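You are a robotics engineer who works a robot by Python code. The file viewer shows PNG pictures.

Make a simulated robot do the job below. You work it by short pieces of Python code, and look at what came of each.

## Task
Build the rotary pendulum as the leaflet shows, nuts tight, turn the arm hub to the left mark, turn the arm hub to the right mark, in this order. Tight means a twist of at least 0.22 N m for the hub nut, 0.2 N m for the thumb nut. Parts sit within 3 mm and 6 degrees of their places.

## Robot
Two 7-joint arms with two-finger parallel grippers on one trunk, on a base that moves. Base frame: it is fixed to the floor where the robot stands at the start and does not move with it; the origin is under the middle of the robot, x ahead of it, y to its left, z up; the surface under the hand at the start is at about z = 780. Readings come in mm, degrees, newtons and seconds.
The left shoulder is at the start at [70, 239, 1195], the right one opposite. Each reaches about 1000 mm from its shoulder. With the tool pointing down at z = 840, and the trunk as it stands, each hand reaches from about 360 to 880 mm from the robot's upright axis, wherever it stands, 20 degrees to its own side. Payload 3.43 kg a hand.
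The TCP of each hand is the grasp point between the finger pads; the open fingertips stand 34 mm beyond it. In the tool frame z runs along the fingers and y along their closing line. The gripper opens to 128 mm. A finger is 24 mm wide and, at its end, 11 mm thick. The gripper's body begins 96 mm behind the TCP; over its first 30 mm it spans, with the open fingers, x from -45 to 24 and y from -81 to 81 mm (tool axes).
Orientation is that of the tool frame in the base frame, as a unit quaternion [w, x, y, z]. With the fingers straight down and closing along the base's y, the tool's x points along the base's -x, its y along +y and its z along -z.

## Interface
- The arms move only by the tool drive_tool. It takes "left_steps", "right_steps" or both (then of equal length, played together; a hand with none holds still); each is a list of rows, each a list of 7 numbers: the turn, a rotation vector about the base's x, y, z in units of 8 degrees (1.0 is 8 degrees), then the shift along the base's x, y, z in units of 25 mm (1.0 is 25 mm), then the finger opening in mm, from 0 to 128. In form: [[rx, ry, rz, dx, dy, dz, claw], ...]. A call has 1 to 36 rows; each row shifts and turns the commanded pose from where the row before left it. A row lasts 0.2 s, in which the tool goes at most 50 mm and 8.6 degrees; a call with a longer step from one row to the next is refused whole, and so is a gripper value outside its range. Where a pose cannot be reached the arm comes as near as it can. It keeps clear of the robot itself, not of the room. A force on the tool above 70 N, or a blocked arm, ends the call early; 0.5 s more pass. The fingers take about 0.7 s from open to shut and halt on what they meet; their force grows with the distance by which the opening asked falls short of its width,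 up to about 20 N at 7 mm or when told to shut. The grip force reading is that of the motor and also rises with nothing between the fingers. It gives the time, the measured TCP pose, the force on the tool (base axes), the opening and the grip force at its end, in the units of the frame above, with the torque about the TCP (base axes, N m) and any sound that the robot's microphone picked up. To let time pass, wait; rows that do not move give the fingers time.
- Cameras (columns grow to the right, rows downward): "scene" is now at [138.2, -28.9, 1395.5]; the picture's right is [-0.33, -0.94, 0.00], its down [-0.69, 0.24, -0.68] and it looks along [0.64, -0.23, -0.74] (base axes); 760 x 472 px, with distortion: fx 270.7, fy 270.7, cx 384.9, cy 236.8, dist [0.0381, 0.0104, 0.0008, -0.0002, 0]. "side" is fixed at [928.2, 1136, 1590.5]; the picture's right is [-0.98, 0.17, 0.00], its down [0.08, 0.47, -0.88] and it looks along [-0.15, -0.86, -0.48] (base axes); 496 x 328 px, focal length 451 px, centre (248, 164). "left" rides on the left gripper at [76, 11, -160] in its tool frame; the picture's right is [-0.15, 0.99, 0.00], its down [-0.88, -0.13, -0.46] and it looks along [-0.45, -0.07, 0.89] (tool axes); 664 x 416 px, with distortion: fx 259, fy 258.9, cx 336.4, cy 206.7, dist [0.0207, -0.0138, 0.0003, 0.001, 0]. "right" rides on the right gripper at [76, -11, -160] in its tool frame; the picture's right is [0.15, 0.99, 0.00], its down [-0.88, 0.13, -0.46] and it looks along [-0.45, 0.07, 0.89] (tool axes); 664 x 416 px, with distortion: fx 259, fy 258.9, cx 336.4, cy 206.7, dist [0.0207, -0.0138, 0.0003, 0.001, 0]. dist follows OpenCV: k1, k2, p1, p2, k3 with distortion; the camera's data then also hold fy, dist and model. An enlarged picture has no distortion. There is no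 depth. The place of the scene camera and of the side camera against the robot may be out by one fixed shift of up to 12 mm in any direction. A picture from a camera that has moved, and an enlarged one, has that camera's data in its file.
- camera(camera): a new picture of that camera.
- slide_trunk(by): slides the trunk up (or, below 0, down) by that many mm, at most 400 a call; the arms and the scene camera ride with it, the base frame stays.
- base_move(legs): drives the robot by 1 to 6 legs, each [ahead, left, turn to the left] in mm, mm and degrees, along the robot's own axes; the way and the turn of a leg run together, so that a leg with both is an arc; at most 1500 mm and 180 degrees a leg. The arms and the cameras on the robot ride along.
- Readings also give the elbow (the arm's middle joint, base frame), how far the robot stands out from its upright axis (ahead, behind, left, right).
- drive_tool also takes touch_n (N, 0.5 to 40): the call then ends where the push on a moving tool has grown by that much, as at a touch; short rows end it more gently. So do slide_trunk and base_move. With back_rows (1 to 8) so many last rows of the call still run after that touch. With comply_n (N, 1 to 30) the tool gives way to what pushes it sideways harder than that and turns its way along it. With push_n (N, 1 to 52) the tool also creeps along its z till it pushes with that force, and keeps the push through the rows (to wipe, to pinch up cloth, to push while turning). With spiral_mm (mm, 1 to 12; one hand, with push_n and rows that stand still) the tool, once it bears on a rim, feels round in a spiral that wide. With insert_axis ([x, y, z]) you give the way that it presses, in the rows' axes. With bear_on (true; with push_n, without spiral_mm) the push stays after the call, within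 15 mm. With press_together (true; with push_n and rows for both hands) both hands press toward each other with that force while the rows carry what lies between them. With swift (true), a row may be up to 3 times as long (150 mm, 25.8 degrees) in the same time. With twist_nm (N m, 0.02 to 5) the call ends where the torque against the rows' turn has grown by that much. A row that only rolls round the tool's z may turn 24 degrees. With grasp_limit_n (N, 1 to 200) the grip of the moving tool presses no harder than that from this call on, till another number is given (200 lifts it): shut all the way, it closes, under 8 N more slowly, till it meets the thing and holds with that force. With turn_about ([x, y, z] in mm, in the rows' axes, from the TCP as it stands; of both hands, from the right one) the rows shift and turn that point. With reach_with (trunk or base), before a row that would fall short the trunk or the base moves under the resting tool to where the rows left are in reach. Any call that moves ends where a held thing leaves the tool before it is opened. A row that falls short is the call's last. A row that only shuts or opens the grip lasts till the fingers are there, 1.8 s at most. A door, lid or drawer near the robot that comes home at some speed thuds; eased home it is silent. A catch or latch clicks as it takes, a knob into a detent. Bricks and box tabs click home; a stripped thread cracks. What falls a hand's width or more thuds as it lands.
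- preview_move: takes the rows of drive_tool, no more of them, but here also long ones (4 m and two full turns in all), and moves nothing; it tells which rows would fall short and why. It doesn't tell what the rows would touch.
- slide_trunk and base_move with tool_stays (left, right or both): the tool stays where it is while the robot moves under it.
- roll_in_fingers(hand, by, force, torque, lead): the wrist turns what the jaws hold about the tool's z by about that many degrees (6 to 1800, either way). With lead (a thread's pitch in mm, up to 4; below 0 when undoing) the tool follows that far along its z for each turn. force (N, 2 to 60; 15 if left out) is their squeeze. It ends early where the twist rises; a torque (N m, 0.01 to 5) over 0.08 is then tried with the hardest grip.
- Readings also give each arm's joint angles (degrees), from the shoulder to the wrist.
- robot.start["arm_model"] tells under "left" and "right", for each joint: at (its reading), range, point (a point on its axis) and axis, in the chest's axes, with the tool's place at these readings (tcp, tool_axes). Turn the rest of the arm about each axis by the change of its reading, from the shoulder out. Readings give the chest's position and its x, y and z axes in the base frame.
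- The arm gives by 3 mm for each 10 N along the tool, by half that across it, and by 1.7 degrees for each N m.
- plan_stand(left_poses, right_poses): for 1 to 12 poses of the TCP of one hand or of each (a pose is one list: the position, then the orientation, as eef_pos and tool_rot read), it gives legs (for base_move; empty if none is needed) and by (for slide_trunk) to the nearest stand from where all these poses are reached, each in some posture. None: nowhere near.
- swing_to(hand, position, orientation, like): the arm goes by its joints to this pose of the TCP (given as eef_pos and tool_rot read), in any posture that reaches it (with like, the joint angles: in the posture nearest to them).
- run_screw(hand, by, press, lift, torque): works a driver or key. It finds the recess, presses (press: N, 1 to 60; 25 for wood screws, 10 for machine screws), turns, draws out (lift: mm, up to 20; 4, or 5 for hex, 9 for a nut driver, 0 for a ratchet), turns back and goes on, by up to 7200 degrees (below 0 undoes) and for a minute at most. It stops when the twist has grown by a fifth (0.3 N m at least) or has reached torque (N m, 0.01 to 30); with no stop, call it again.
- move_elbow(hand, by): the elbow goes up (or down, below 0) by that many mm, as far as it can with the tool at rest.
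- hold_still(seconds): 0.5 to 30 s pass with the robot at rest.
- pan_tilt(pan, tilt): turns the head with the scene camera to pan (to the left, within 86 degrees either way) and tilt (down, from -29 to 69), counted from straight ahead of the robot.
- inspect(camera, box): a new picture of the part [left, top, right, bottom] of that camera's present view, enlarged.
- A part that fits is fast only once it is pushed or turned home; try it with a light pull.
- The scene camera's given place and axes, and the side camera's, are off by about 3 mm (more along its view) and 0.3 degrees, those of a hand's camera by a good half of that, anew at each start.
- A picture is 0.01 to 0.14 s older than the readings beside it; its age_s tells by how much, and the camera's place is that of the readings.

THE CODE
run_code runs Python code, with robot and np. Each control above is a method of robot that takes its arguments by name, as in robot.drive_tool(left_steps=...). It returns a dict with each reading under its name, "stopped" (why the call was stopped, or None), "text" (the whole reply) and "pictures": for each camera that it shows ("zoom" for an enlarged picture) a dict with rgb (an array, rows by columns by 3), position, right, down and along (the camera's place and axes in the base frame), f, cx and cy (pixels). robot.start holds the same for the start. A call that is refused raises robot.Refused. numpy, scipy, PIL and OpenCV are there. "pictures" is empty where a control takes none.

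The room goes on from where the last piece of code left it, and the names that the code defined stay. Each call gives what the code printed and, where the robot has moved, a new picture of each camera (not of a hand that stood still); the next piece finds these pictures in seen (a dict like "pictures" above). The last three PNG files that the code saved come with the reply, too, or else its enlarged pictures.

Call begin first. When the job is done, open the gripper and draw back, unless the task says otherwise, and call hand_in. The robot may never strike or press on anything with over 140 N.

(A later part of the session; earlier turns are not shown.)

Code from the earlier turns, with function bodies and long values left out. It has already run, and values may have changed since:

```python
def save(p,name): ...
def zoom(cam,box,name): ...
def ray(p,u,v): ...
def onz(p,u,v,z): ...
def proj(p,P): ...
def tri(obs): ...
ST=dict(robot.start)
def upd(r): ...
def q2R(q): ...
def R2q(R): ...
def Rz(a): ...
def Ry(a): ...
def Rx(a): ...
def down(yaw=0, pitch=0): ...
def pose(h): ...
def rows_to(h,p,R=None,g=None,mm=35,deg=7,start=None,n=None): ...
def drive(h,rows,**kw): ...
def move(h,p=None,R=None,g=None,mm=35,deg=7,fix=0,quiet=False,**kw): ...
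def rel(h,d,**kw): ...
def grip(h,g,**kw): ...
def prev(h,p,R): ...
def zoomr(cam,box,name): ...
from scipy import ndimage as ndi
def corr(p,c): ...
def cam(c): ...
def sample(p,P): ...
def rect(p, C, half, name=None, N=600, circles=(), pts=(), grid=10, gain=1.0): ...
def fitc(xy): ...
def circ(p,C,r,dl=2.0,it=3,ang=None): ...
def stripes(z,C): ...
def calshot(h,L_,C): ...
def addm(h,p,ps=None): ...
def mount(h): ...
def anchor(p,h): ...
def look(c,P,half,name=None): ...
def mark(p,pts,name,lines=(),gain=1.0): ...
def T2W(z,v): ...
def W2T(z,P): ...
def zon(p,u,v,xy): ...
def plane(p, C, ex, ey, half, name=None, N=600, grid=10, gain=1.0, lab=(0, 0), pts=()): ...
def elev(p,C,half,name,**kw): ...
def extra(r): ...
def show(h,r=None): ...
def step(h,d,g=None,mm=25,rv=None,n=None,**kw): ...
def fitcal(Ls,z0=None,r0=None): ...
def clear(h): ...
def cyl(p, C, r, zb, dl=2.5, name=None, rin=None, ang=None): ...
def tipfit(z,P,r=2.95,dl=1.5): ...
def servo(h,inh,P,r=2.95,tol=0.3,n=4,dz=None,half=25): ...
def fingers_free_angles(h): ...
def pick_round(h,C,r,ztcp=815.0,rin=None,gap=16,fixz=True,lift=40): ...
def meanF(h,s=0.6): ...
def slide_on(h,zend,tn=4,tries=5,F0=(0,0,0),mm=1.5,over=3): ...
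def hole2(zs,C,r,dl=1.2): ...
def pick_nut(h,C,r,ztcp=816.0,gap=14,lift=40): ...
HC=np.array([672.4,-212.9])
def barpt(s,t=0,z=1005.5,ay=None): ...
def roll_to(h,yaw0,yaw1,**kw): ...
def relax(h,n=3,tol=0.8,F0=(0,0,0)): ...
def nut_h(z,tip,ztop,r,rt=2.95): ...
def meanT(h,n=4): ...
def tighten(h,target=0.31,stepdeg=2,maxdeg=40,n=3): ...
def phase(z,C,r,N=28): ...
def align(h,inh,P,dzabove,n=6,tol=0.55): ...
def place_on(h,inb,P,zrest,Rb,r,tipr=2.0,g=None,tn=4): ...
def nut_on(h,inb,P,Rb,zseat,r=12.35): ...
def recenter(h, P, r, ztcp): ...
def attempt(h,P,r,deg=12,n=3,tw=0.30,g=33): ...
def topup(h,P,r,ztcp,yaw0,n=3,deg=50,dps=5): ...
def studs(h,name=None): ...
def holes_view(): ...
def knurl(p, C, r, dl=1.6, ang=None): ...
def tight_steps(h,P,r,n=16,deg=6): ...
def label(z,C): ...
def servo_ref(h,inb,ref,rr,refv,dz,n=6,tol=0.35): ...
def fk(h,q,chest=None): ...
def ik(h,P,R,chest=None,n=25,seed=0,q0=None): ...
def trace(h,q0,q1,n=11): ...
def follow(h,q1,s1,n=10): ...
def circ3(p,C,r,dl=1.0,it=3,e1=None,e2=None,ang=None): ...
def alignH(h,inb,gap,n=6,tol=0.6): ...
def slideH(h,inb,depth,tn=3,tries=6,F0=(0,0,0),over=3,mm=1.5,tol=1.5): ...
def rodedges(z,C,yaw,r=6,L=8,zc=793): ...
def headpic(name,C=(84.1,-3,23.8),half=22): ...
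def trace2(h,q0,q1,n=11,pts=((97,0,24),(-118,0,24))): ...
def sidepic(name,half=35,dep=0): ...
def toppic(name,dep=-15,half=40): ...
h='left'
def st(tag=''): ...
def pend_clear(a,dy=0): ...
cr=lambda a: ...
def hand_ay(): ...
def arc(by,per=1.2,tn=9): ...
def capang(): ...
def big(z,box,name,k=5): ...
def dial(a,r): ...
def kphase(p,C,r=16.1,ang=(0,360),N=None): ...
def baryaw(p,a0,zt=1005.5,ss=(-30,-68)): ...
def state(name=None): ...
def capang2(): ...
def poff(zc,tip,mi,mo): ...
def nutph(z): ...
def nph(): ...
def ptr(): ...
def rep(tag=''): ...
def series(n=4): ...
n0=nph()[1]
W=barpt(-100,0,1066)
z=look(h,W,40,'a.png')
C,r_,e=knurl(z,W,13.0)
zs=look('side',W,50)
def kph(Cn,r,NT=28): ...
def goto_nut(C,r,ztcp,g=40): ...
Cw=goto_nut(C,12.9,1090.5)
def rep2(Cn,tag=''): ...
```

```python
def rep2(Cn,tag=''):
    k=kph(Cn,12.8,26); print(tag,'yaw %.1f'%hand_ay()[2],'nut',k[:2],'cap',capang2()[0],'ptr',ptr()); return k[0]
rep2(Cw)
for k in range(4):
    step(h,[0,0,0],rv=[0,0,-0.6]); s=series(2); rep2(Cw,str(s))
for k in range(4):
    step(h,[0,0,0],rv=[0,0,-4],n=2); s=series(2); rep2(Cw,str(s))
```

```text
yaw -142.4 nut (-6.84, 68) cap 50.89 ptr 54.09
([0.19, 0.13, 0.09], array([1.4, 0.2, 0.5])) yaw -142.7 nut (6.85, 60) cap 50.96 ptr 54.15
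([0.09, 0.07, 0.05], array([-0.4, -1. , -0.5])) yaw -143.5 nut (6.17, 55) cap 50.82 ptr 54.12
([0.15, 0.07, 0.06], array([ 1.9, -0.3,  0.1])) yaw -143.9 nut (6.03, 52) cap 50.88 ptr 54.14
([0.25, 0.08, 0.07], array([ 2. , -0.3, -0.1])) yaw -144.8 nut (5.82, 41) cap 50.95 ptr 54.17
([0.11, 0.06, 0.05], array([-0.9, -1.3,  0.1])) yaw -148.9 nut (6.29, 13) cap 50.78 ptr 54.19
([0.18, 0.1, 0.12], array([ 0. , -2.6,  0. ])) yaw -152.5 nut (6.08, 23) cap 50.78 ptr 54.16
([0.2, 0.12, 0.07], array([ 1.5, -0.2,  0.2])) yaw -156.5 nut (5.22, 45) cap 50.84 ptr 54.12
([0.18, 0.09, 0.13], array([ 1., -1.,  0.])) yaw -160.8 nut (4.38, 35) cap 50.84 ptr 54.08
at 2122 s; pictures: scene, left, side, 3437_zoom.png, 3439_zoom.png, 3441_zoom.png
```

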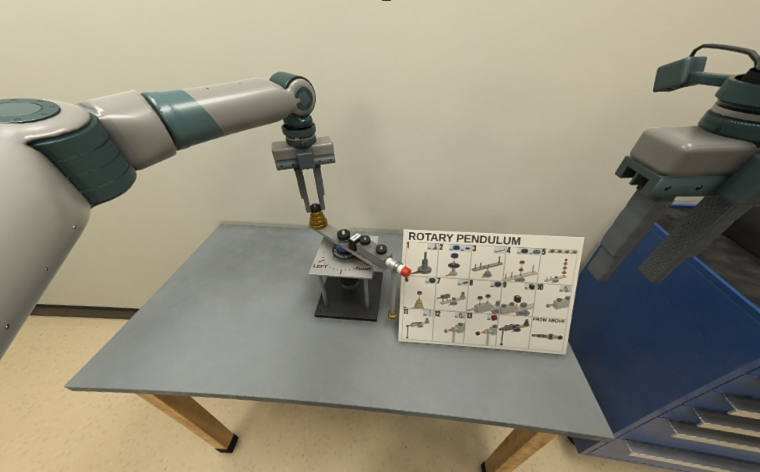

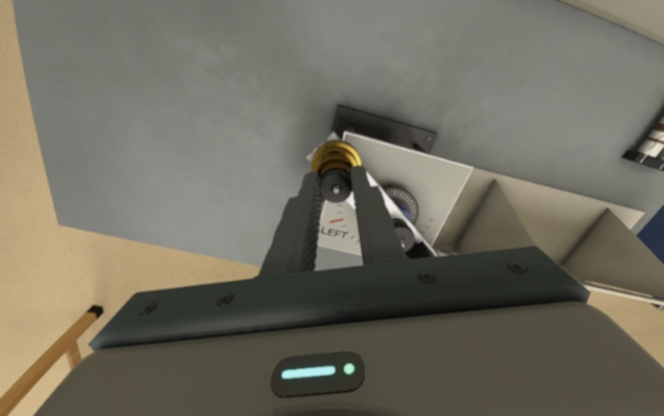

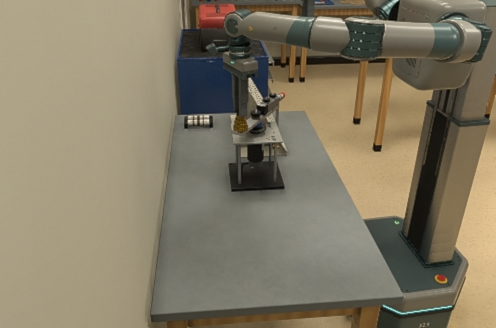

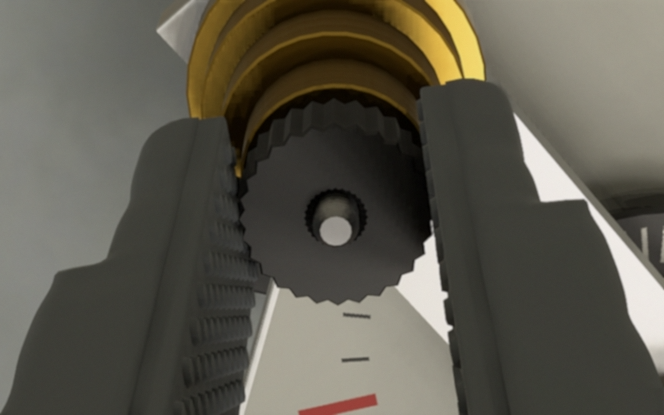

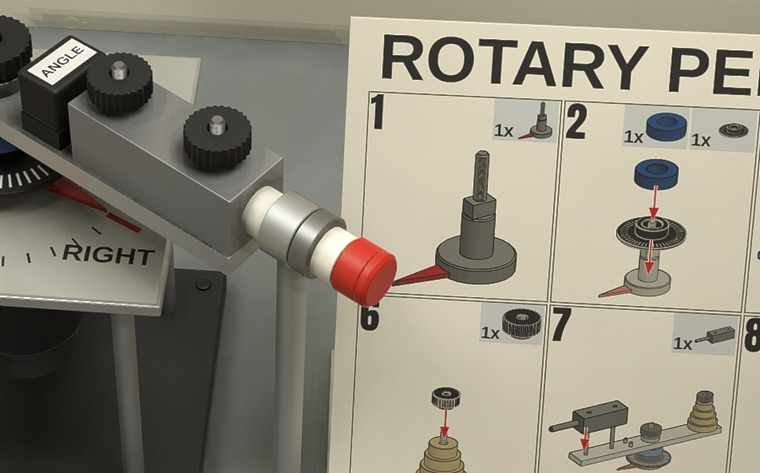

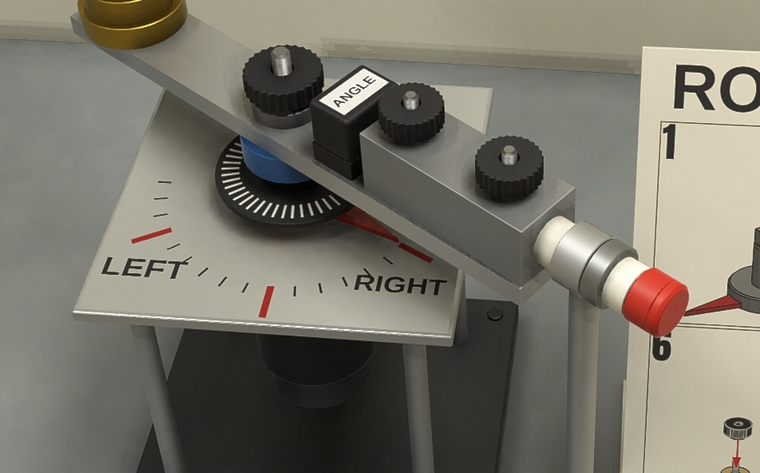

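```python
def kph2(Cn,r=12.8,NT=26):
    z=look(h,Cn,26); C,r_,e=knurl(z,Cn,r)
    y=hand_ay()[2]; best=None
    a=np.arange(y-75,y+75,0.25); U=np.stack([np.cos(np.radians(a)),np.sin(np.radians(a)),0*a],1)
    t=np.arange(-1.6,1.2,0.05)
    im=np.log(sample(z,C+U[:,None,:]*(r+t)[None,:,None])+8)
    g=np.linalg.norm(ndi.gaussian_filter1d(im,2,axis=1,order=1),axis=2); v=t[g.argmax(1)]; v=np.clip(v-ndi.median_filter(v,55),-0.5,0.5)
    c=np.sum(v*np.exp(NT*1j*np.radians(a))); return round(float(np.degrees(np.angle(c))/NT),2),round(float(abs(c)))
grip(h,36); print('open',kph2(Cw),kph(Cw,12.8,26)[:2])
def stroke(Cn,deg=30,n=5,back=True,zt=None):
    if back: drive(h,[[0,0,deg/2/8,0,0,0,36.]]*2)
    z=look(h,Cn,35); C,r_,e=knurl(z,Cn,12.8); d=(C-z['tcp'])[:2]
    if np.linalg.norm(d)>0.5 or (zt and abs(zt-z['tcp'][2])>0.8): step(h,np.r_[d*0.6,0 if zt is None else (zt-z['tcp'][2])*0.6])
    drive(h,[[0,0,0,0,0,0,0.]])
    T=[]
    for j in range(3):
        step(h,[0,0,0],rv=[0,0,-deg/3],n=max(1,n//3)); T.append(ST[h+'_torque'][2])
    F=ST[h+'_wrist_force']
    drive(h,[[0,0,0,0,0,0,36.]]); print('T',T,'F',F,'nut',kph2(Cn),'cap',capang2()[0],'ptr',ptr())
for k in range(4): stroke(Cw,30,6,zt=1090)
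```

```text
left p [ 736.  -134.6 1090.9] z [-0.003, 0.004, -1.0] yaw -160.8 F [-0.4, 0.0, 0.0] T [-0.02, 0.04, 0.0] w 35.5 gf 0.1
open (5.8, 18) (5.44, 57)
T [0.16, 0.21, 0.14] F [1.7, -1.2, 0.7] nut (4.2, 16) cap 50.7 ptr 54.31
T [0.17, 0.19, 0.22] F [2.6, -0.1, 0.2] nut (2.74, 16) cap 50.93 ptr 54.54
T [0.11, 0.24, 0.17] F [1.0, -1.7, 0.5] nut (-0.29, 13) cap 50.76 ptr 54.39
T [0.13, 0.23, 0.17] F [2.1, -0.8, 0.9] nut (-1.46, 18) cap 50.91 ptr 54.55
at 2144 s; pictures: scene, left, side, 3501_zoom.png, 3503_zoom.png, 3505_zoom.png
```

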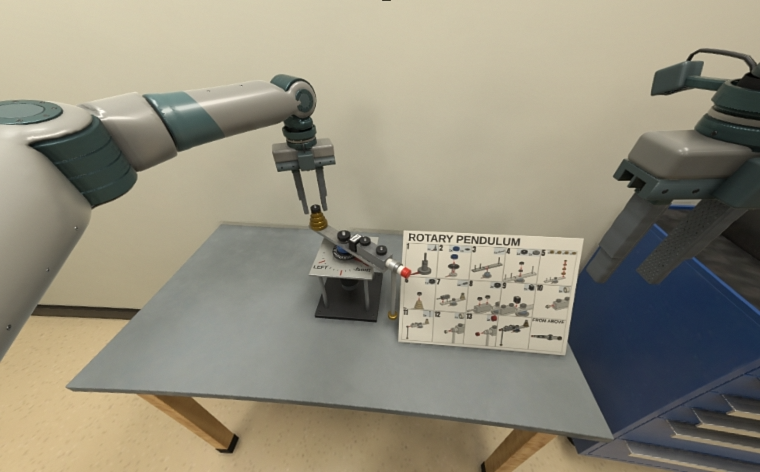

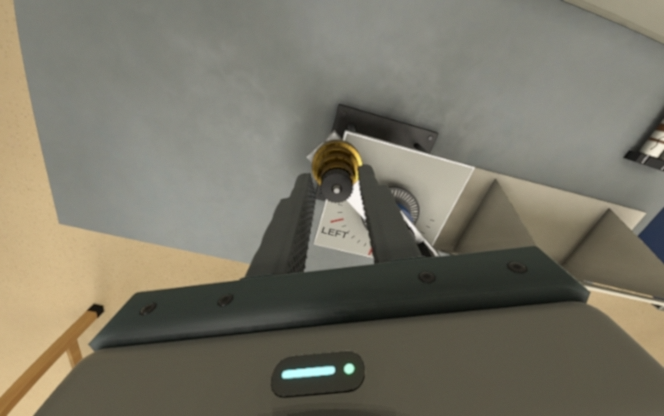

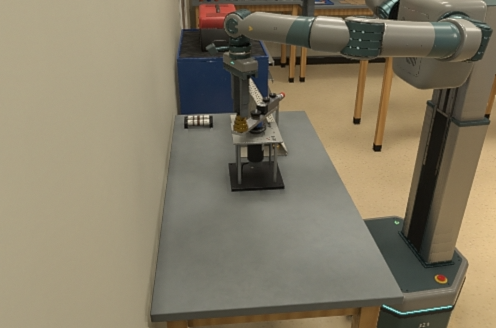

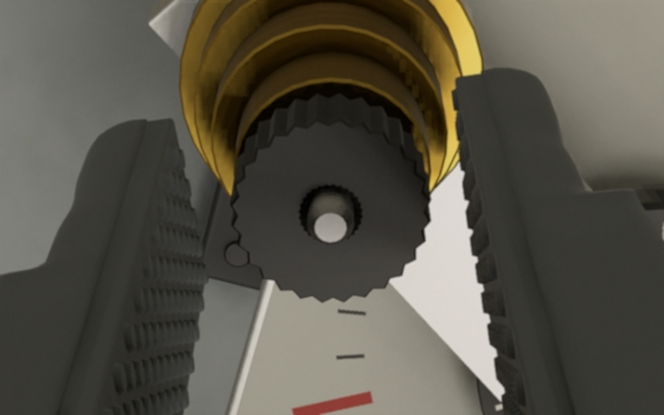

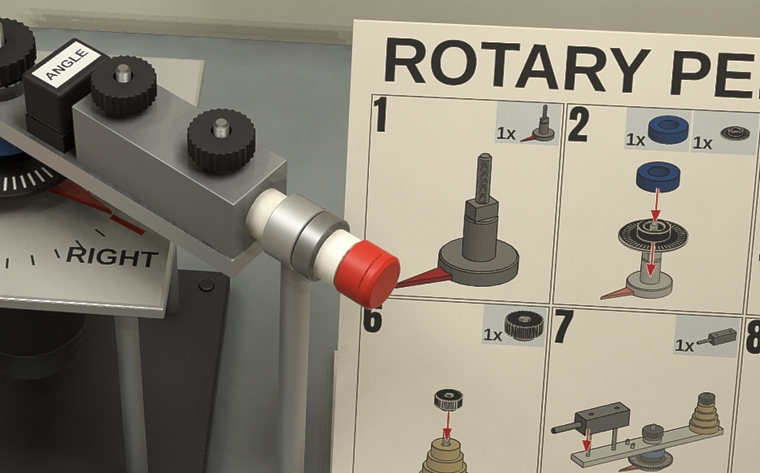

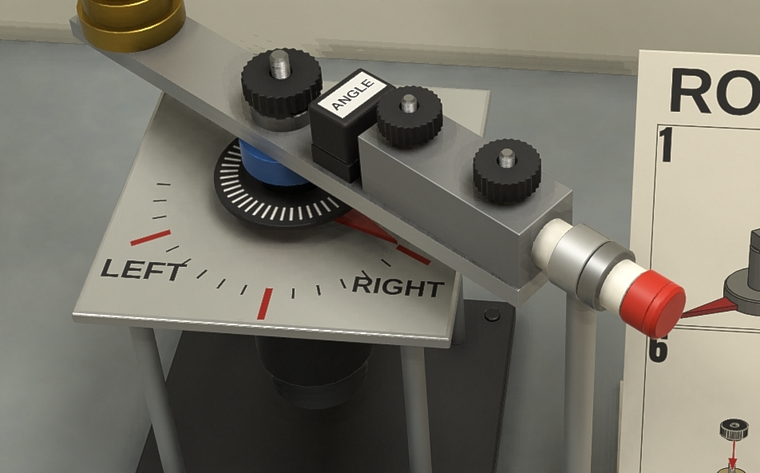

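```python
drive(h,[[0,0,20/8,0,0,0,36.]]*2)
z=look(h,Cw,35); C,r_,e=knurl(z,Cw,12.8); d=(C-z['tcp'])[:2]; print(d,z['tcp']); step(h,np.r_[d*0.6,0])
print(kph2(Cw))
r=upd(robot.roll_in_fingers(hand='left',by=120,force=60,torque=0.24,lead=1.0)); extra(r); show(h)
print(kph2(Cw),'cap',capang2()[0],'ptr',ptr())
z=look(h,Cw,30,'a.png')
```

```text
[ 0.2  -0.63] [ 734.87 -133.25 1090.55]
(-4.68, 18)
   >> fingers rolled: 1.0 | strokes: 2 | stopped: the twist at the wrist rose to the torque asked for
left p [ 735.3 -134.5 1089.2] z [-0.006, 0.008, -1.0] yaw -126.9 F [0.0, 0.9, 1.0] T [0.01, 0.0, 0.0] w 39.1 gf 0.0
(-4.29, 17) cap 50.99 ptr 54.6
at 2156 s; pictures: scene, left, side, a.png
```

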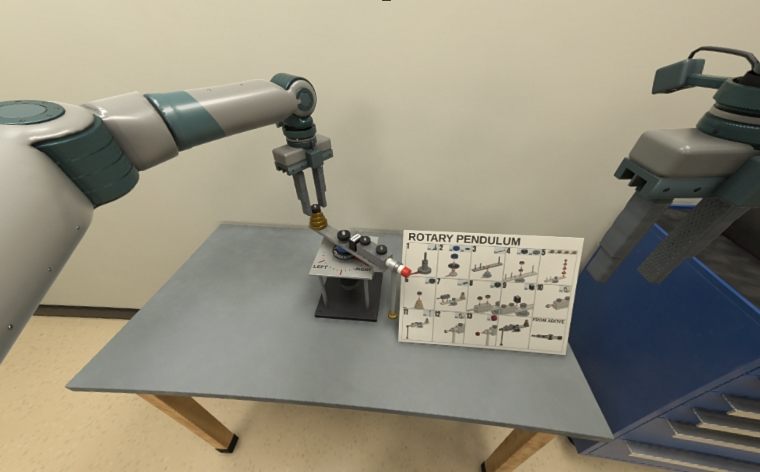

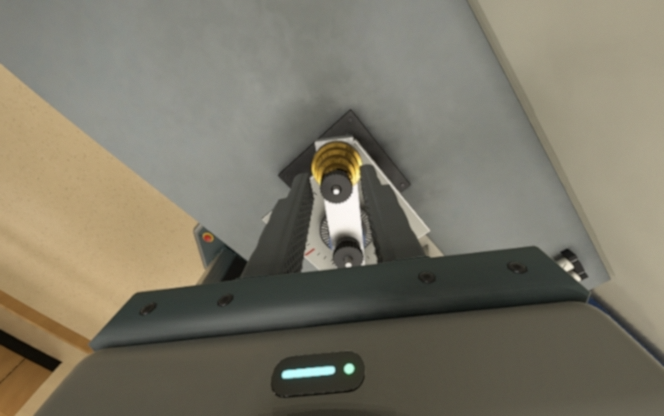

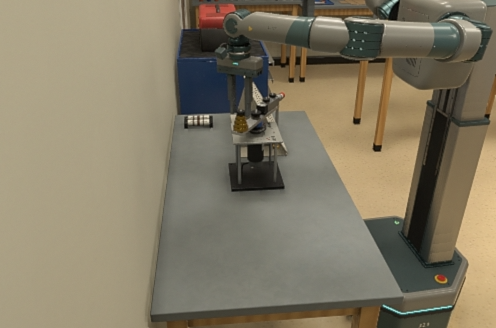

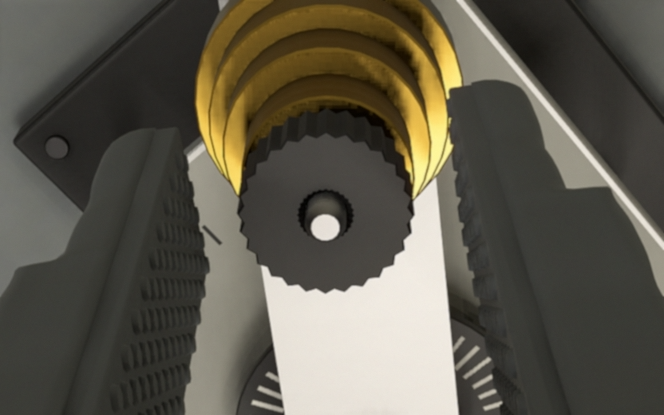

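```python
step(h,[0,0,25],mm=6); step(h,[0,0,40],mm=15)
AY=51.6
B1=barpt(124,0,1047.5); B2=barpt(74,0,1047.5)
move(h,[B1[0],B1[1],1150],down(180+AY+12),mm=20)
move(h,[B1[0],B1[1],1115],down(180+AY+12),mm=12)
z=look(h,B1,35,'a.png'); C1,r_,e=knurl(z,B1,12.9); print(C1,r_,e,z['tcp'])
z2=look(h,B2,35); C2,r_,e=knurl(z2,B2,12.9); print(C2,r_,e)
zc=look('scene',barpt(80,0,1035),60,'b.png')
zs=look('side',B2,60); plane(zs,B2,[-1,0,0],[0,0,1],50,'c.png',grid=5,lab=(0,1047.5))
```

```text
left p [ 594.9 -310.3 1150.2] z [0.003, 0.002, -1.0] yaw -116.8 F [-0.4, -0.4, -0.3] T [-0.01, -0.01, -0.04] w 36.0 gf 0.0
left p [ 596.  -310.1 1115.4] z [-0.0, -0.007, -1.0] yaw -116.5 F [0.1, -0.4, -0.4] T [-0.02, 0.03, 0.0] w 36.0 gf 0.1
[ 595.2  -311.08 1047.5 ] 12.75 0.2 [ 596.68 -310.57 1115.11]
[ 626.   -271.96 1047.5 ] 12.8 0.2
at 2163 s; pictures: scene, left, side, a.png, b.png, c.png
```

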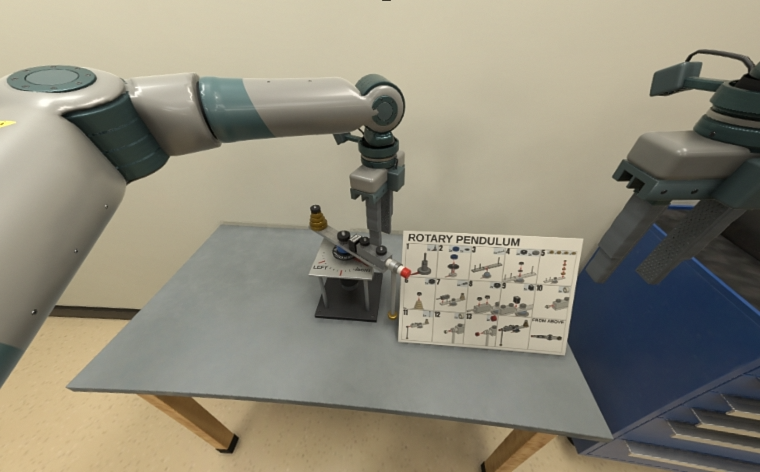

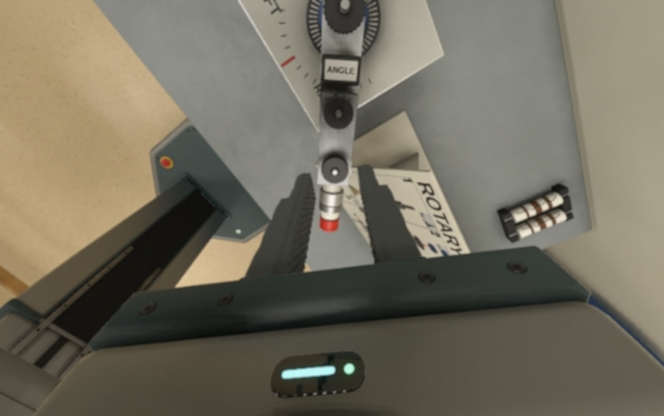

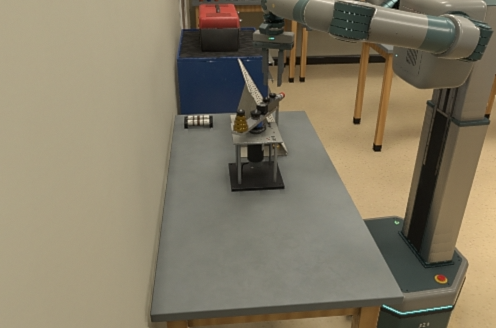

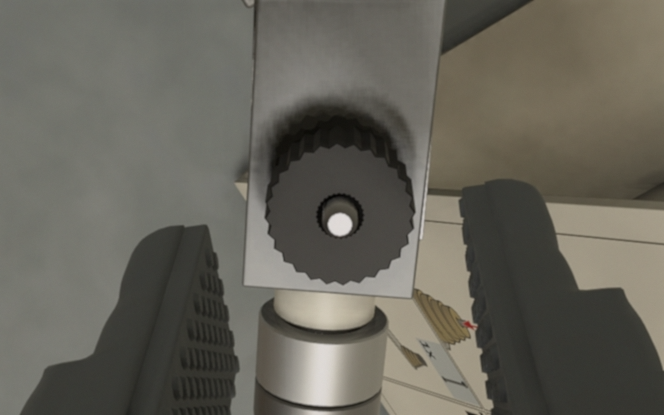

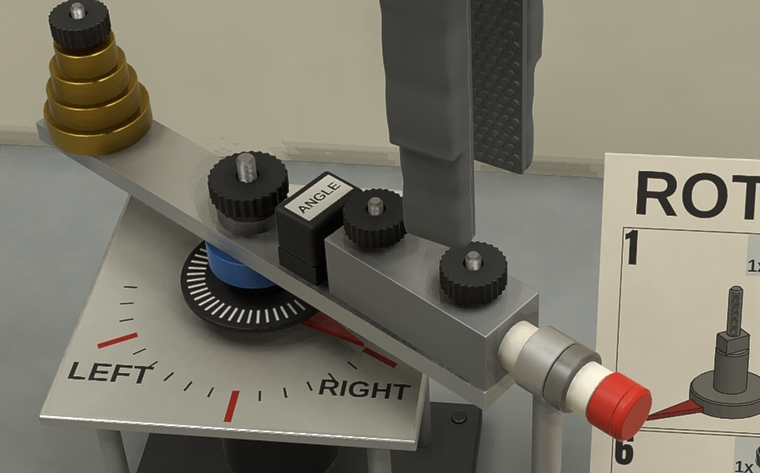

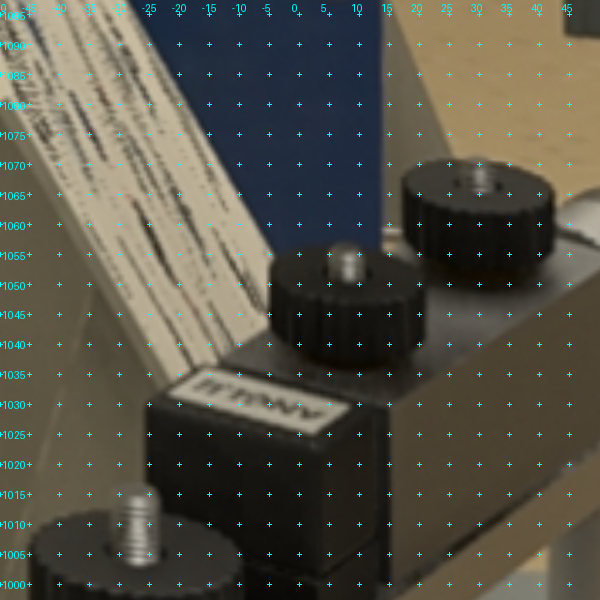

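```python
def stroke2(Cn,deg=24):
    z=look(h,Cn,35); C,r_,e=knurl(z,Cn,12.8); d=(C-z['tcp'])[:2]
    if np.linalg.norm(d)>0.5: step(h,np.r_[d*0.6,0])
    a=kph2(Cn)
    drive(h,[[0,0,0,0,0,0,0.]]); T=[]
    for j in range(4):
        step(h,[0,0,0],rv=[0,0,-deg/4],n=1); T.append(ST[h+'_torque'][2])
    drive(h,[[0,0,0,0,0,0,36.]]); drive(h,[[0,0,deg/2/8,0,0,0,36.]]*2)
    print('T',T,'nut',a,'->',kph2(Cn),'cap',capang2()[0],'ptr',ptr())
C1=goto_nut(C1,12.8,1072,g=36)
for k in range(3): stroke2(C1)
step(h,[0,0,25],mm=6)
move(h,[C2[0],C2[1],1105],down(180+AY+12),mm=12)
C2=goto_nut(C2,12.8,1072,g=36)
for k in range(3): stroke2(C2)
step(h,[0,0,25],mm=6); step(h,[0,0,25],mm=12)
```

```text
at nut [ 593.96 -310.63 1047.5 ] 12.7 [ 0.48  0.06 24.18]
T [0.3, 0.22, 0.14, 0.12] nut (-5.11, 14) -> (-6.26, 15) cap 51.0 ptr 54.57
T [0.19, 0.22, 0.14, 0.16] nut (-6.29, 15) -> (5.68, 13) cap 50.96 ptr 54.61
T [0.23, 0.24, 0.15, 0.11] nut (5.8, 13) -> (3.7, 11) cap 50.97 ptr 54.62
left p [ 626.7 -270.3 1105.6] z [0.0, 0.0, -1.0] yaw -116.1 F [1.2, 0.4, 0.0] T [-0.03, -0.01, 0.02] w 35.8 gf 0.0
at nut [ 626.42 -270.98 1047.5 ] 12.7 [ 0.38 -0.08 24.43]
T [0.22, 0.21, 0.17, 0.26] nut (-2.0, 13) -> (-3.99, 13) cap 51.01 ptr 54.63
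T [0.2, 0.21, 0.14, 0.18] nut (-4.06, 13) -> (-4.81, 15) cap 51.09 ptr 54.71
T [0.19, 0.23, 0.17, 0.01] nut (-4.82, 15) -> (-5.91, 14) cap 50.97 ptr 54.69
at 2208 s; pictures: scene, left, side, 3660_zoom.png, 3662_zoom.png, 3664_zoom.png
```

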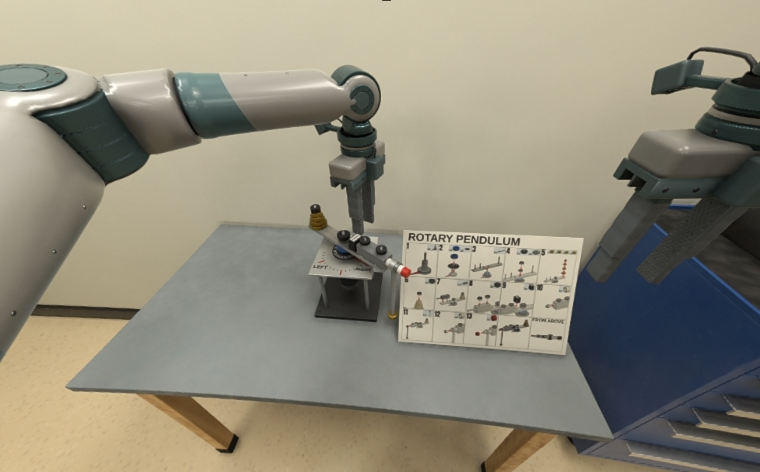

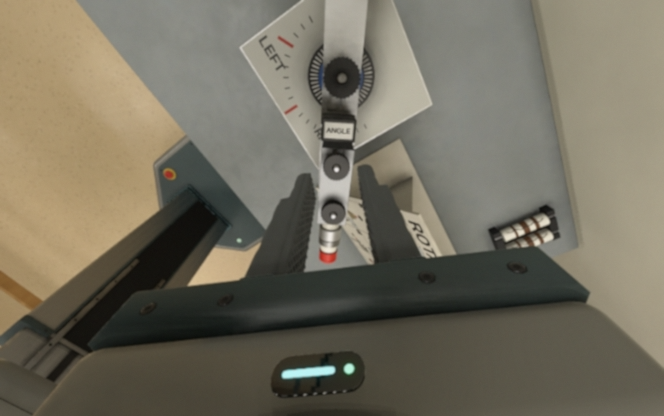

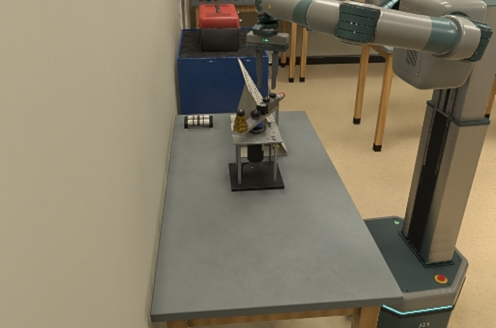

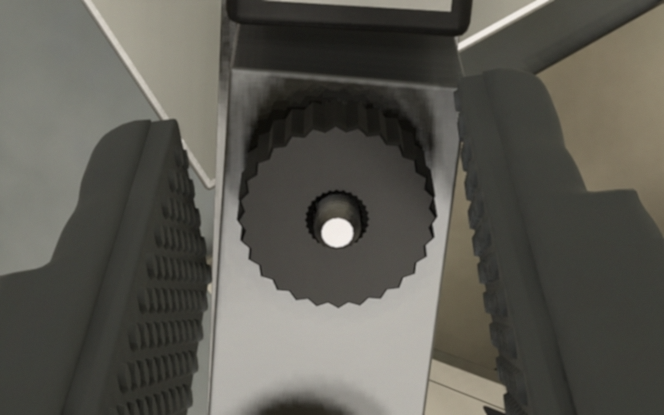

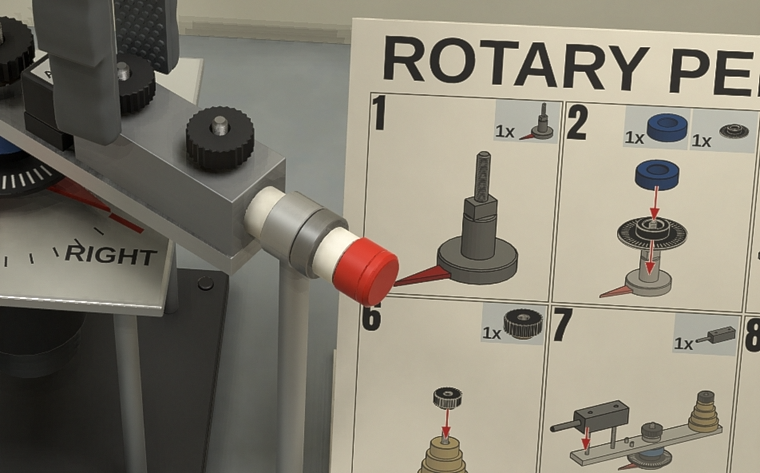

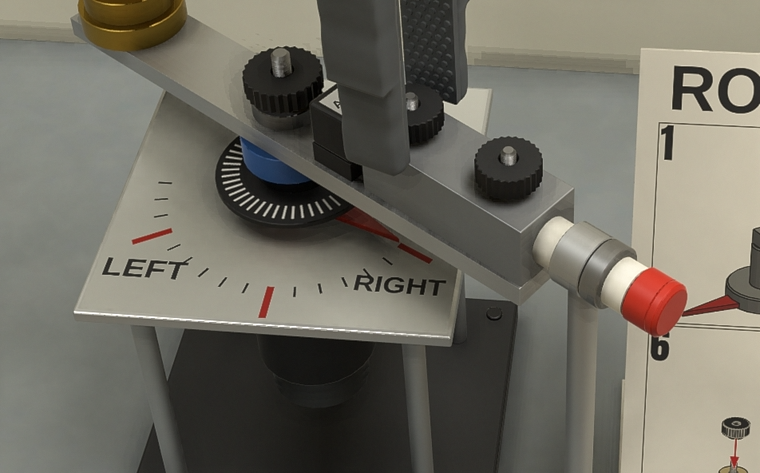

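```python
def cage(ay,s=105,flip=180):
    global AY
    AY=ay
    move(h,barpt(s,0,1105),down(flip+ay),g=48,mm=15,quiet=True)
    move(h,barpt(s,0,1062),down(flip+ay),mm=8,touch_n=3,quiet=True)
    r=move(h,barpt(s,0,1033),down(flip+ay),mm=4,touch_n=3)
    drive(h,[[0,0,0,0,0,0,40.]]); return r
def uncage():
    drive(h,[[0,0,0,0,0,0,50.]]); step(h,[0,0,30],mm=5,touch_n=3); step(h,[0,0,45],mm=12)
def hubnut():
    z=look(h,np.r_[HC,1020],40); return nutph(z)[2]
cage(51.6); print('cap',capang2(),'ptr',ptr(),'nut',hubnut())
for k in range(5):
    arc(1.5,per=0.4); F=meanF(h); a=np.radians(hand_ay()[0]); Ft=F[0]*np.sin(a)-F[1]*np.cos(a)
    c=capang2()[0]; p_=ptr(); print('  Ft %.1f'%Ft,'cap',c,'ptr',p_,'nut',hubnut())
    if c-p_>1.2: break
```

```text
left p [ 605.  -295.3 1032.1] z [0.001, -0.002, -1.0] yaw -128.3 F [0.7, -0.2, -0.5] T [0.03, 0.03, 0.01] w 47.6 gf 0.1
cap (50.97, 200.7) ptr 54.64 nut 1.26
hand at [  52.   104.7 -127.1 1032.6] F [1.6, -0.4, 0.1] T [0.0, 0.06, 0.02]
  Ft 0.6 cap 50.96 ptr 54.68 nut 1.06
hand at [  53.5  105.  -125.5 1031.6] F [-1.9, 0.7, -2.1] T [0.1, 0.07, -0.07]
  Ft -2.3 cap 52.21 ptr 54.66 nut 1.94
hand at [  55.   105.9 -124.1 1033. ] F [-2.0, 0.8, 0.5] T [0.06, 0.01, -0.02]
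  Ft -1.6 cap 54.01 ptr 54.74 nut 2.92
hand at [  56.   106.3 -122.6 1033.7] F [-2.1, 1.5, -0.7] T [0.06, 0.06, -0.03]
  Ft -2.2 cap 55.48 ptr 54.8 nut 4.53
hand at [  58.   105.2 -120.9 1032.6] F [-3.0, 0.6, -1.0] T [-0.01, 0.05, -0.05]
  Ft -2.9 cap 56.7 ptr 54.93 nut 4.72
at 2224 s; pictures: scene, left, side, 3713_zoom.png, 3715_zoom.png, 3717_zoom.png
```

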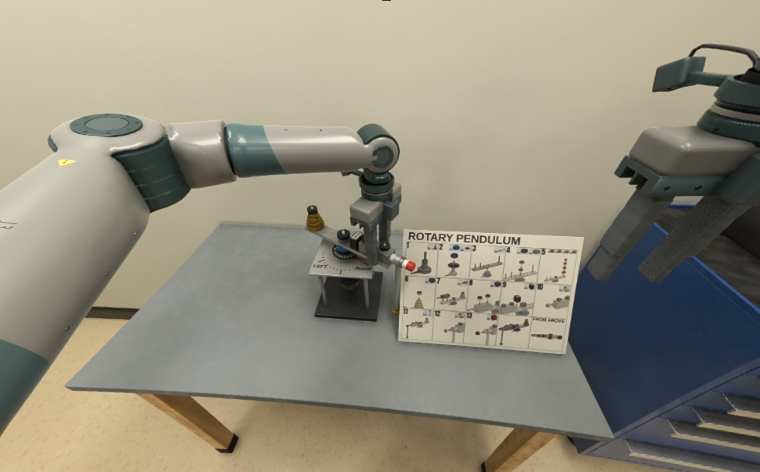

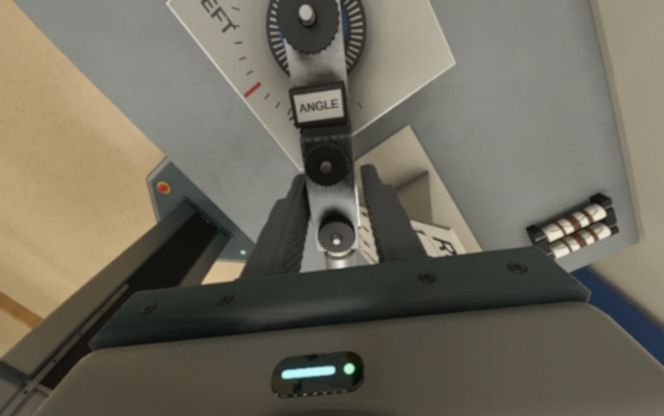

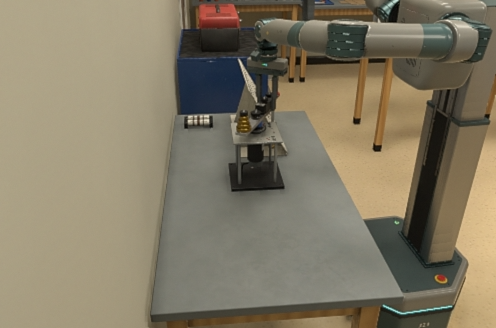

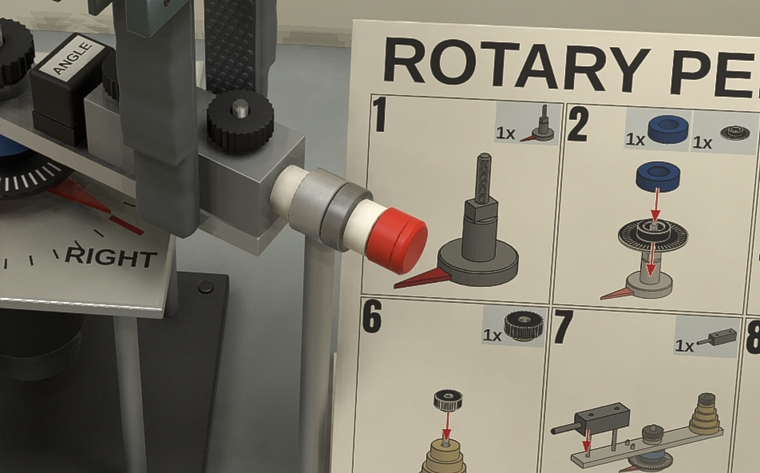

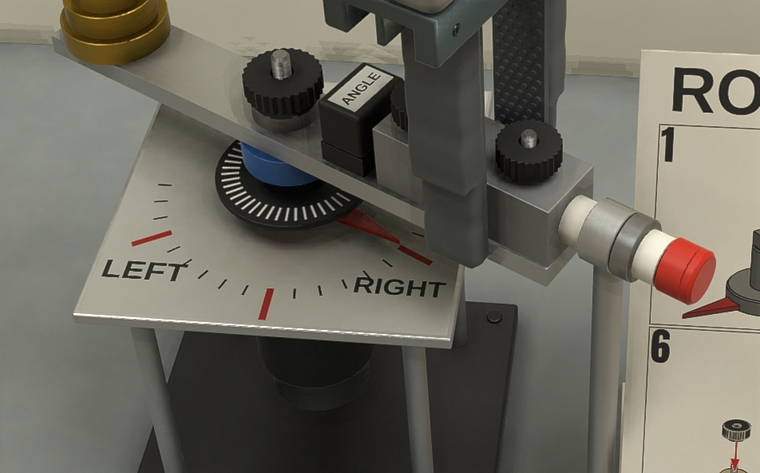

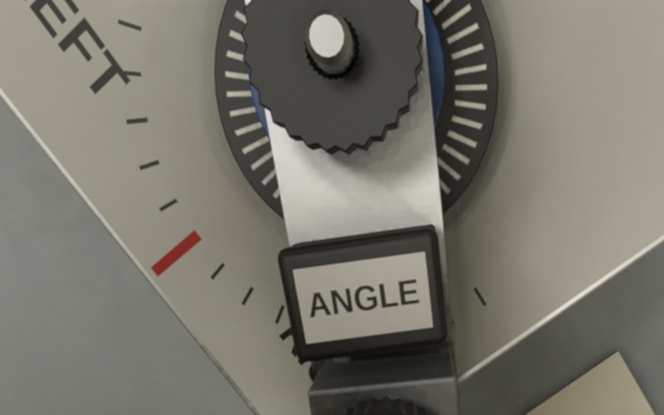

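```python
arc(-1.0,per=0.5); uncage()
def goto_hubnut(yaw):
    move(h,np.r_[HC,1108],down(yaw),g=48,mm=15,quiet=True)
    return goto_nut(np.r_[HC,1028],16.2,1050.5,g=44)
goto_hubnut(246)
grip(h,36); grip(h,0); relax(h); rep('gripped')
LOG=[]
for k in range(16):
    step(h,[0,0,0],rv=[0,0,-1.2]); t0=ST[h+'_torque'][2]; T,F,_=meanT(h,3); n1=nph()[1]; c=capang2()[0]; p_=ptr()
    print(k,'T0 %.2f Tz %.3f'%(t0,T[2]),'F',np.round(F,1),'yaw %.1f'%hand_ay()[2],'nut',n1,'cap',c,'ptr',p_); LOG.append((T[2],n1,c,p_))
    if T[2]>0.24: break
```

```text
hand at [  58.2  106.  -122.  1033.1] F [-0.3, 0.6, -0.4] T [0.01, -0.01, 0.0]
at nut [ 672.61 -212.66 1028.  ] 16.1 [ 0.06  0.11 23.12]
left p [ 672.8 -212.6 1051.8] z [-0.003, -0.002, -1.0] yaw -113.8 F [-1.1, 0.1, -0.9] T [-0.02, 0.01, 0.04] w 35.8 gf 0.0
left p [ 672.6 -212.5 1051.7] z [-0.003, 0.001, -1.0] yaw -113.8 F [1.0, 0.2, 0.9] T [-0.04, -0.03, 0.01] w 33.0 gf 19.8
  F [2.06 0.15 0.19]
  F [-0.52 -0.13  0.05]
gripped yaw -113.8 nut 5.28 cap 56.4 ptr 55.14
0 T0 0.24 Tz 0.087 F [-1.2  0.2  0.1] yaw -115.0 nut 4.66 cap 56.13 ptr 55.09
1 T0 0.20 Tz 0.097 F [-0.8  0.4 -0. ] yaw -116.4 nut 4.1 cap 55.84 ptr 54.99
2 T0 0.19 Tz 0.123 F [-1.1  0.1 -0.2] yaw -117.3 nut 3.55 cap 55.6 ptr 54.99
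3 T0 0.19 Tz 0.097 F [-3.4  0.5  0.1] yaw -118.7 nut 3.06 cap 55.37 ptr 55.01
4 T0 0.17 Tz 0.057 F [-3.2  0.4 -0. ] yaw -120.0 nut 2.67 cap 55.22 ptr 54.93
5 T0 0.24 Tz 0.073 F [-0.6 -0.5  0.2] yaw -120.9 nut 2.41 cap 55.0 ptr 54.9
6 T0 0.26 Tz 0.060 F [-0.7  0.4  0.2] yaw -122.5 nut 1.87 cap 54.67 ptr 54.84
7 T0 0.23 Tz 0.093 F [2.4 0.  0.2] yaw -123.3 nut 1.26 cap 54.39 ptr 54.82
8 T0 0.21 Tz 0.187 F [ 3.  -0.3 -0. ] yaw -124.6 nut 0.92 cap 54.24 ptr 54.75
9 T0 0.24 Tz 0.227 F [ 2.8 -0.1  0. ] yaw -125.7 nut 0.99 cap 54.15 ptr 54.69
10 T0 0.32 Tz 0.283 F [ 2.6 -0.2  0.1] yaw -126.6 nut 0.88 cap 54.07 ptr 54.64
at 2259 s; pictures: scene, left, side, 3848_zoom.png, 3850_zoom.png, 3852_zoom.png
```

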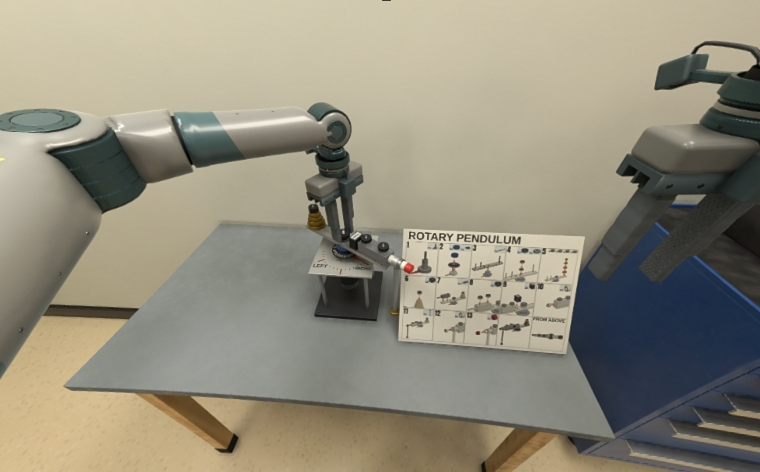

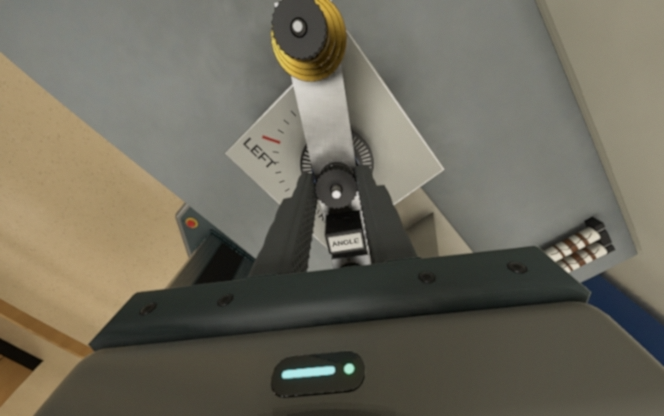

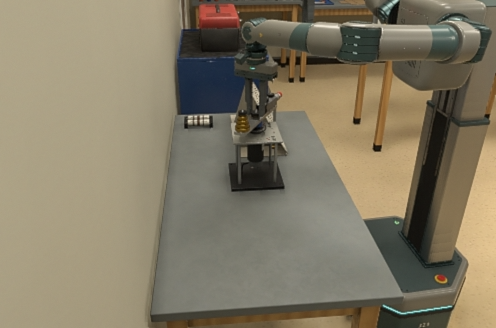

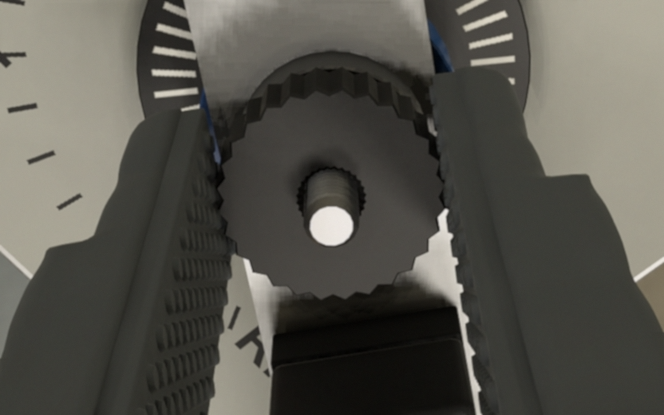

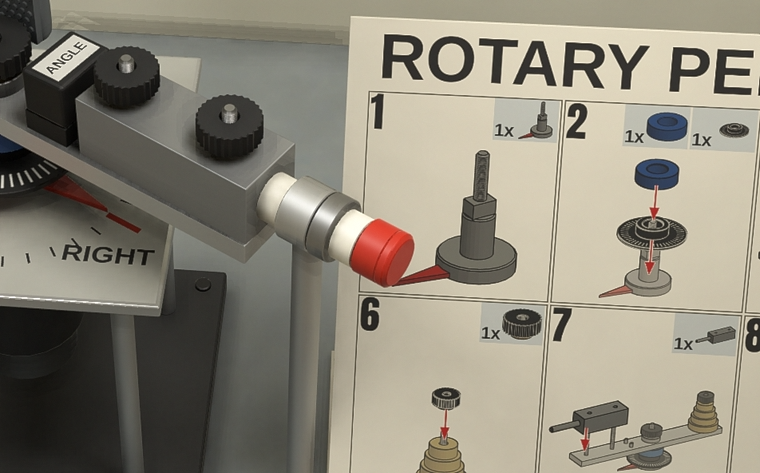

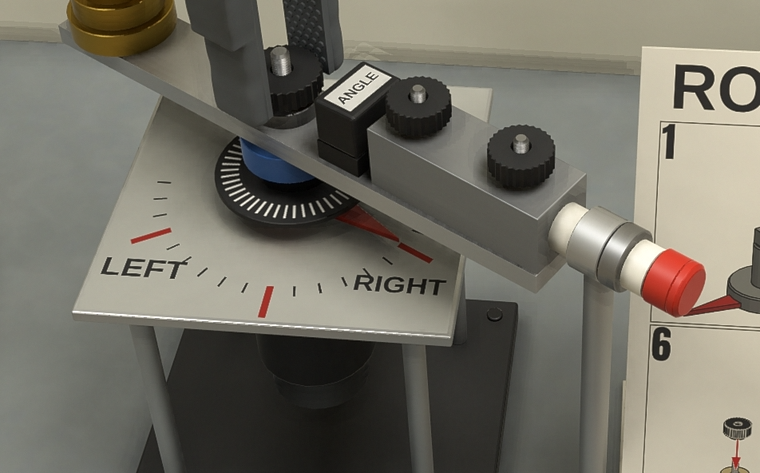

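```python
step(h,[0,0,0],rv=[0,0,-3],n=1); print(series(1)); 
grip(h,44); rep('open')
step(h,[0,0,30],mm=6); step(h,[0,0,70],mm=15)
AY=54.7; W=barpt(-100,0,1066)
move(h,[W[0],W[1],1150],down(235),g=48,mm=15)
Cw=goto_nut(W,12.8,1092,g=48); print('nut',kph2(Cw))
step(h,[0,0,-26],mm=4,touch_n=3); show(h)
zs=look('side',W,50); plane(zs,W-[0,0,20],[-1,0,0],[0,0,1],45,'b.png',grid=5,lab=(0,1046))
```

```text
([0.42, 0.36], array([ 1.9, -0.6, -0.2]))
left p [ 671.5 -211.  1051.5] z [-0.007, -0.003, -1.0] yaw -129.9 F [0.7, 0.3, 0.2] T [-0.03, 0.0, 0.0] w 44.4 gf 0.1
open yaw -129.9 nut 0.73 cap 53.99 ptr 54.57
left p [ 728.4 -132.4 1149.8] z [-0.004, -0.002, -1.0] yaw -125.1 F [-0.2, 0.8, -0.3] T [0.02, -0.05, -0.02] w 47.5 gf 0.0
at nut [ 729.65 -130.53 1066.  ] 12.75 [-0.1  -0.34 28.24]
nut (-1.05, 16)
left p [ 728.7 -131.3 1066.7] z [-0.004, -0.002, -1.0] yaw -125.1 F [0.6, 0.4, 0.3] T [-0.02, 0.0, 0.0] w 47.5 gf 0.0
at 2272 s; pictures: scene, left, side, b.png
```

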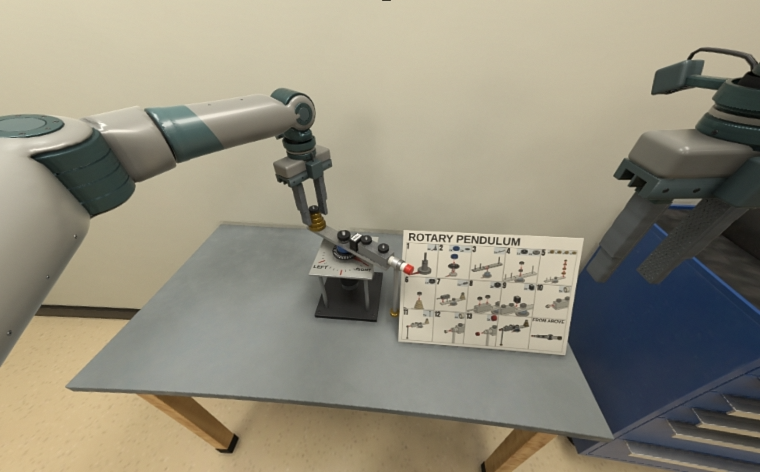

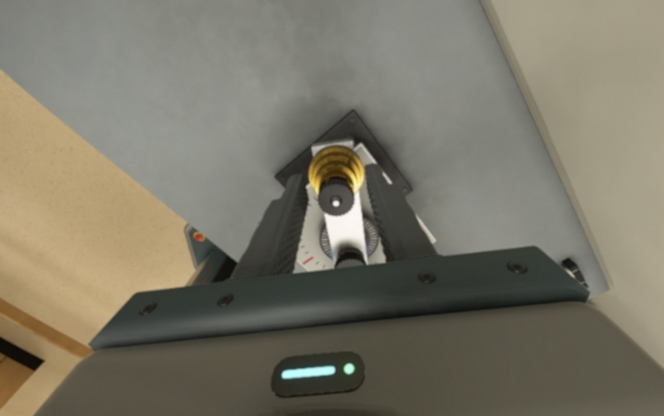

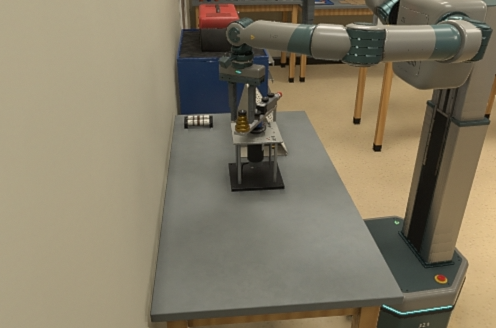

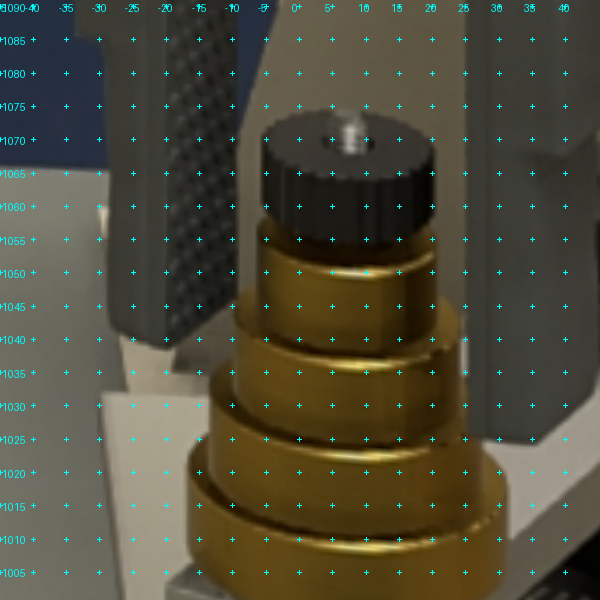

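```python
grip(h,37); grip(h,0); relax(h)
for k in range(5):
    step(h,[0,0,0],rv=[0,0,-1.0]); s=series(2); print(s,'yaw %.1f'%hand_ay()[2],'cap',capang2()[0])
    if max(s[0])>0.22: break
grip(h,46); step(h,[0,0,26],mm=6); print('nut',kph2(Cw),'cap',capang2()[0],'ptr',ptr())
```

```text
left p [ 728.2 -131.  1066.5] z [-0.004, -0.002, -1.0] yaw -125.1 F [-0.1, 1.2, -0.1] T [-0.02, 0.0, -0.05] w 36.6 gf 0.1
left p [ 728.2 -131.3 1066.8] z [0.004, 0.002, -1.0] yaw -125.2 F [-0.2, 0.2, -0.3] T [0.04, 0.07, 0.01] w 32.9 gf 20.2
  F [-0.1  -0.1   0.13]
([0.12, 0.13, 0.03], array([-0.4, -0.4, -0. ])) yaw -125.8 cap 53.69
([0.18, 0.08, 0.1], array([ 1.2, -1. ,  0.2])) yaw -126.7 cap 53.52
([0.22, 0.18, 0.14], array([ 1.6, -0.4,  0. ])) yaw -127.8 cap 53.6
([0.14, 0.12, 0.1], array([-0.8, -2.8,  0.2])) yaw -128.7 cap 53.56
([0.2, 0.2, 0.13], array([ 2.2, -0.6, -0.2])) yaw -129.8 cap 53.69
left p [ 730.9 -131.4 1067.4] z [-0.001, 0.002, -1.0] yaw -129.8 F [0.8, 0.3, 0.7] T [0.0, -0.01, 0.03] w 46.2 gf 0.0
nut (-0.73, 10) cap 53.65 ptr 54.8
at 2284 s; pictures: scene, left, side, 3914_zoom.png, 3916_zoom.png, 3918_zoom.png
```

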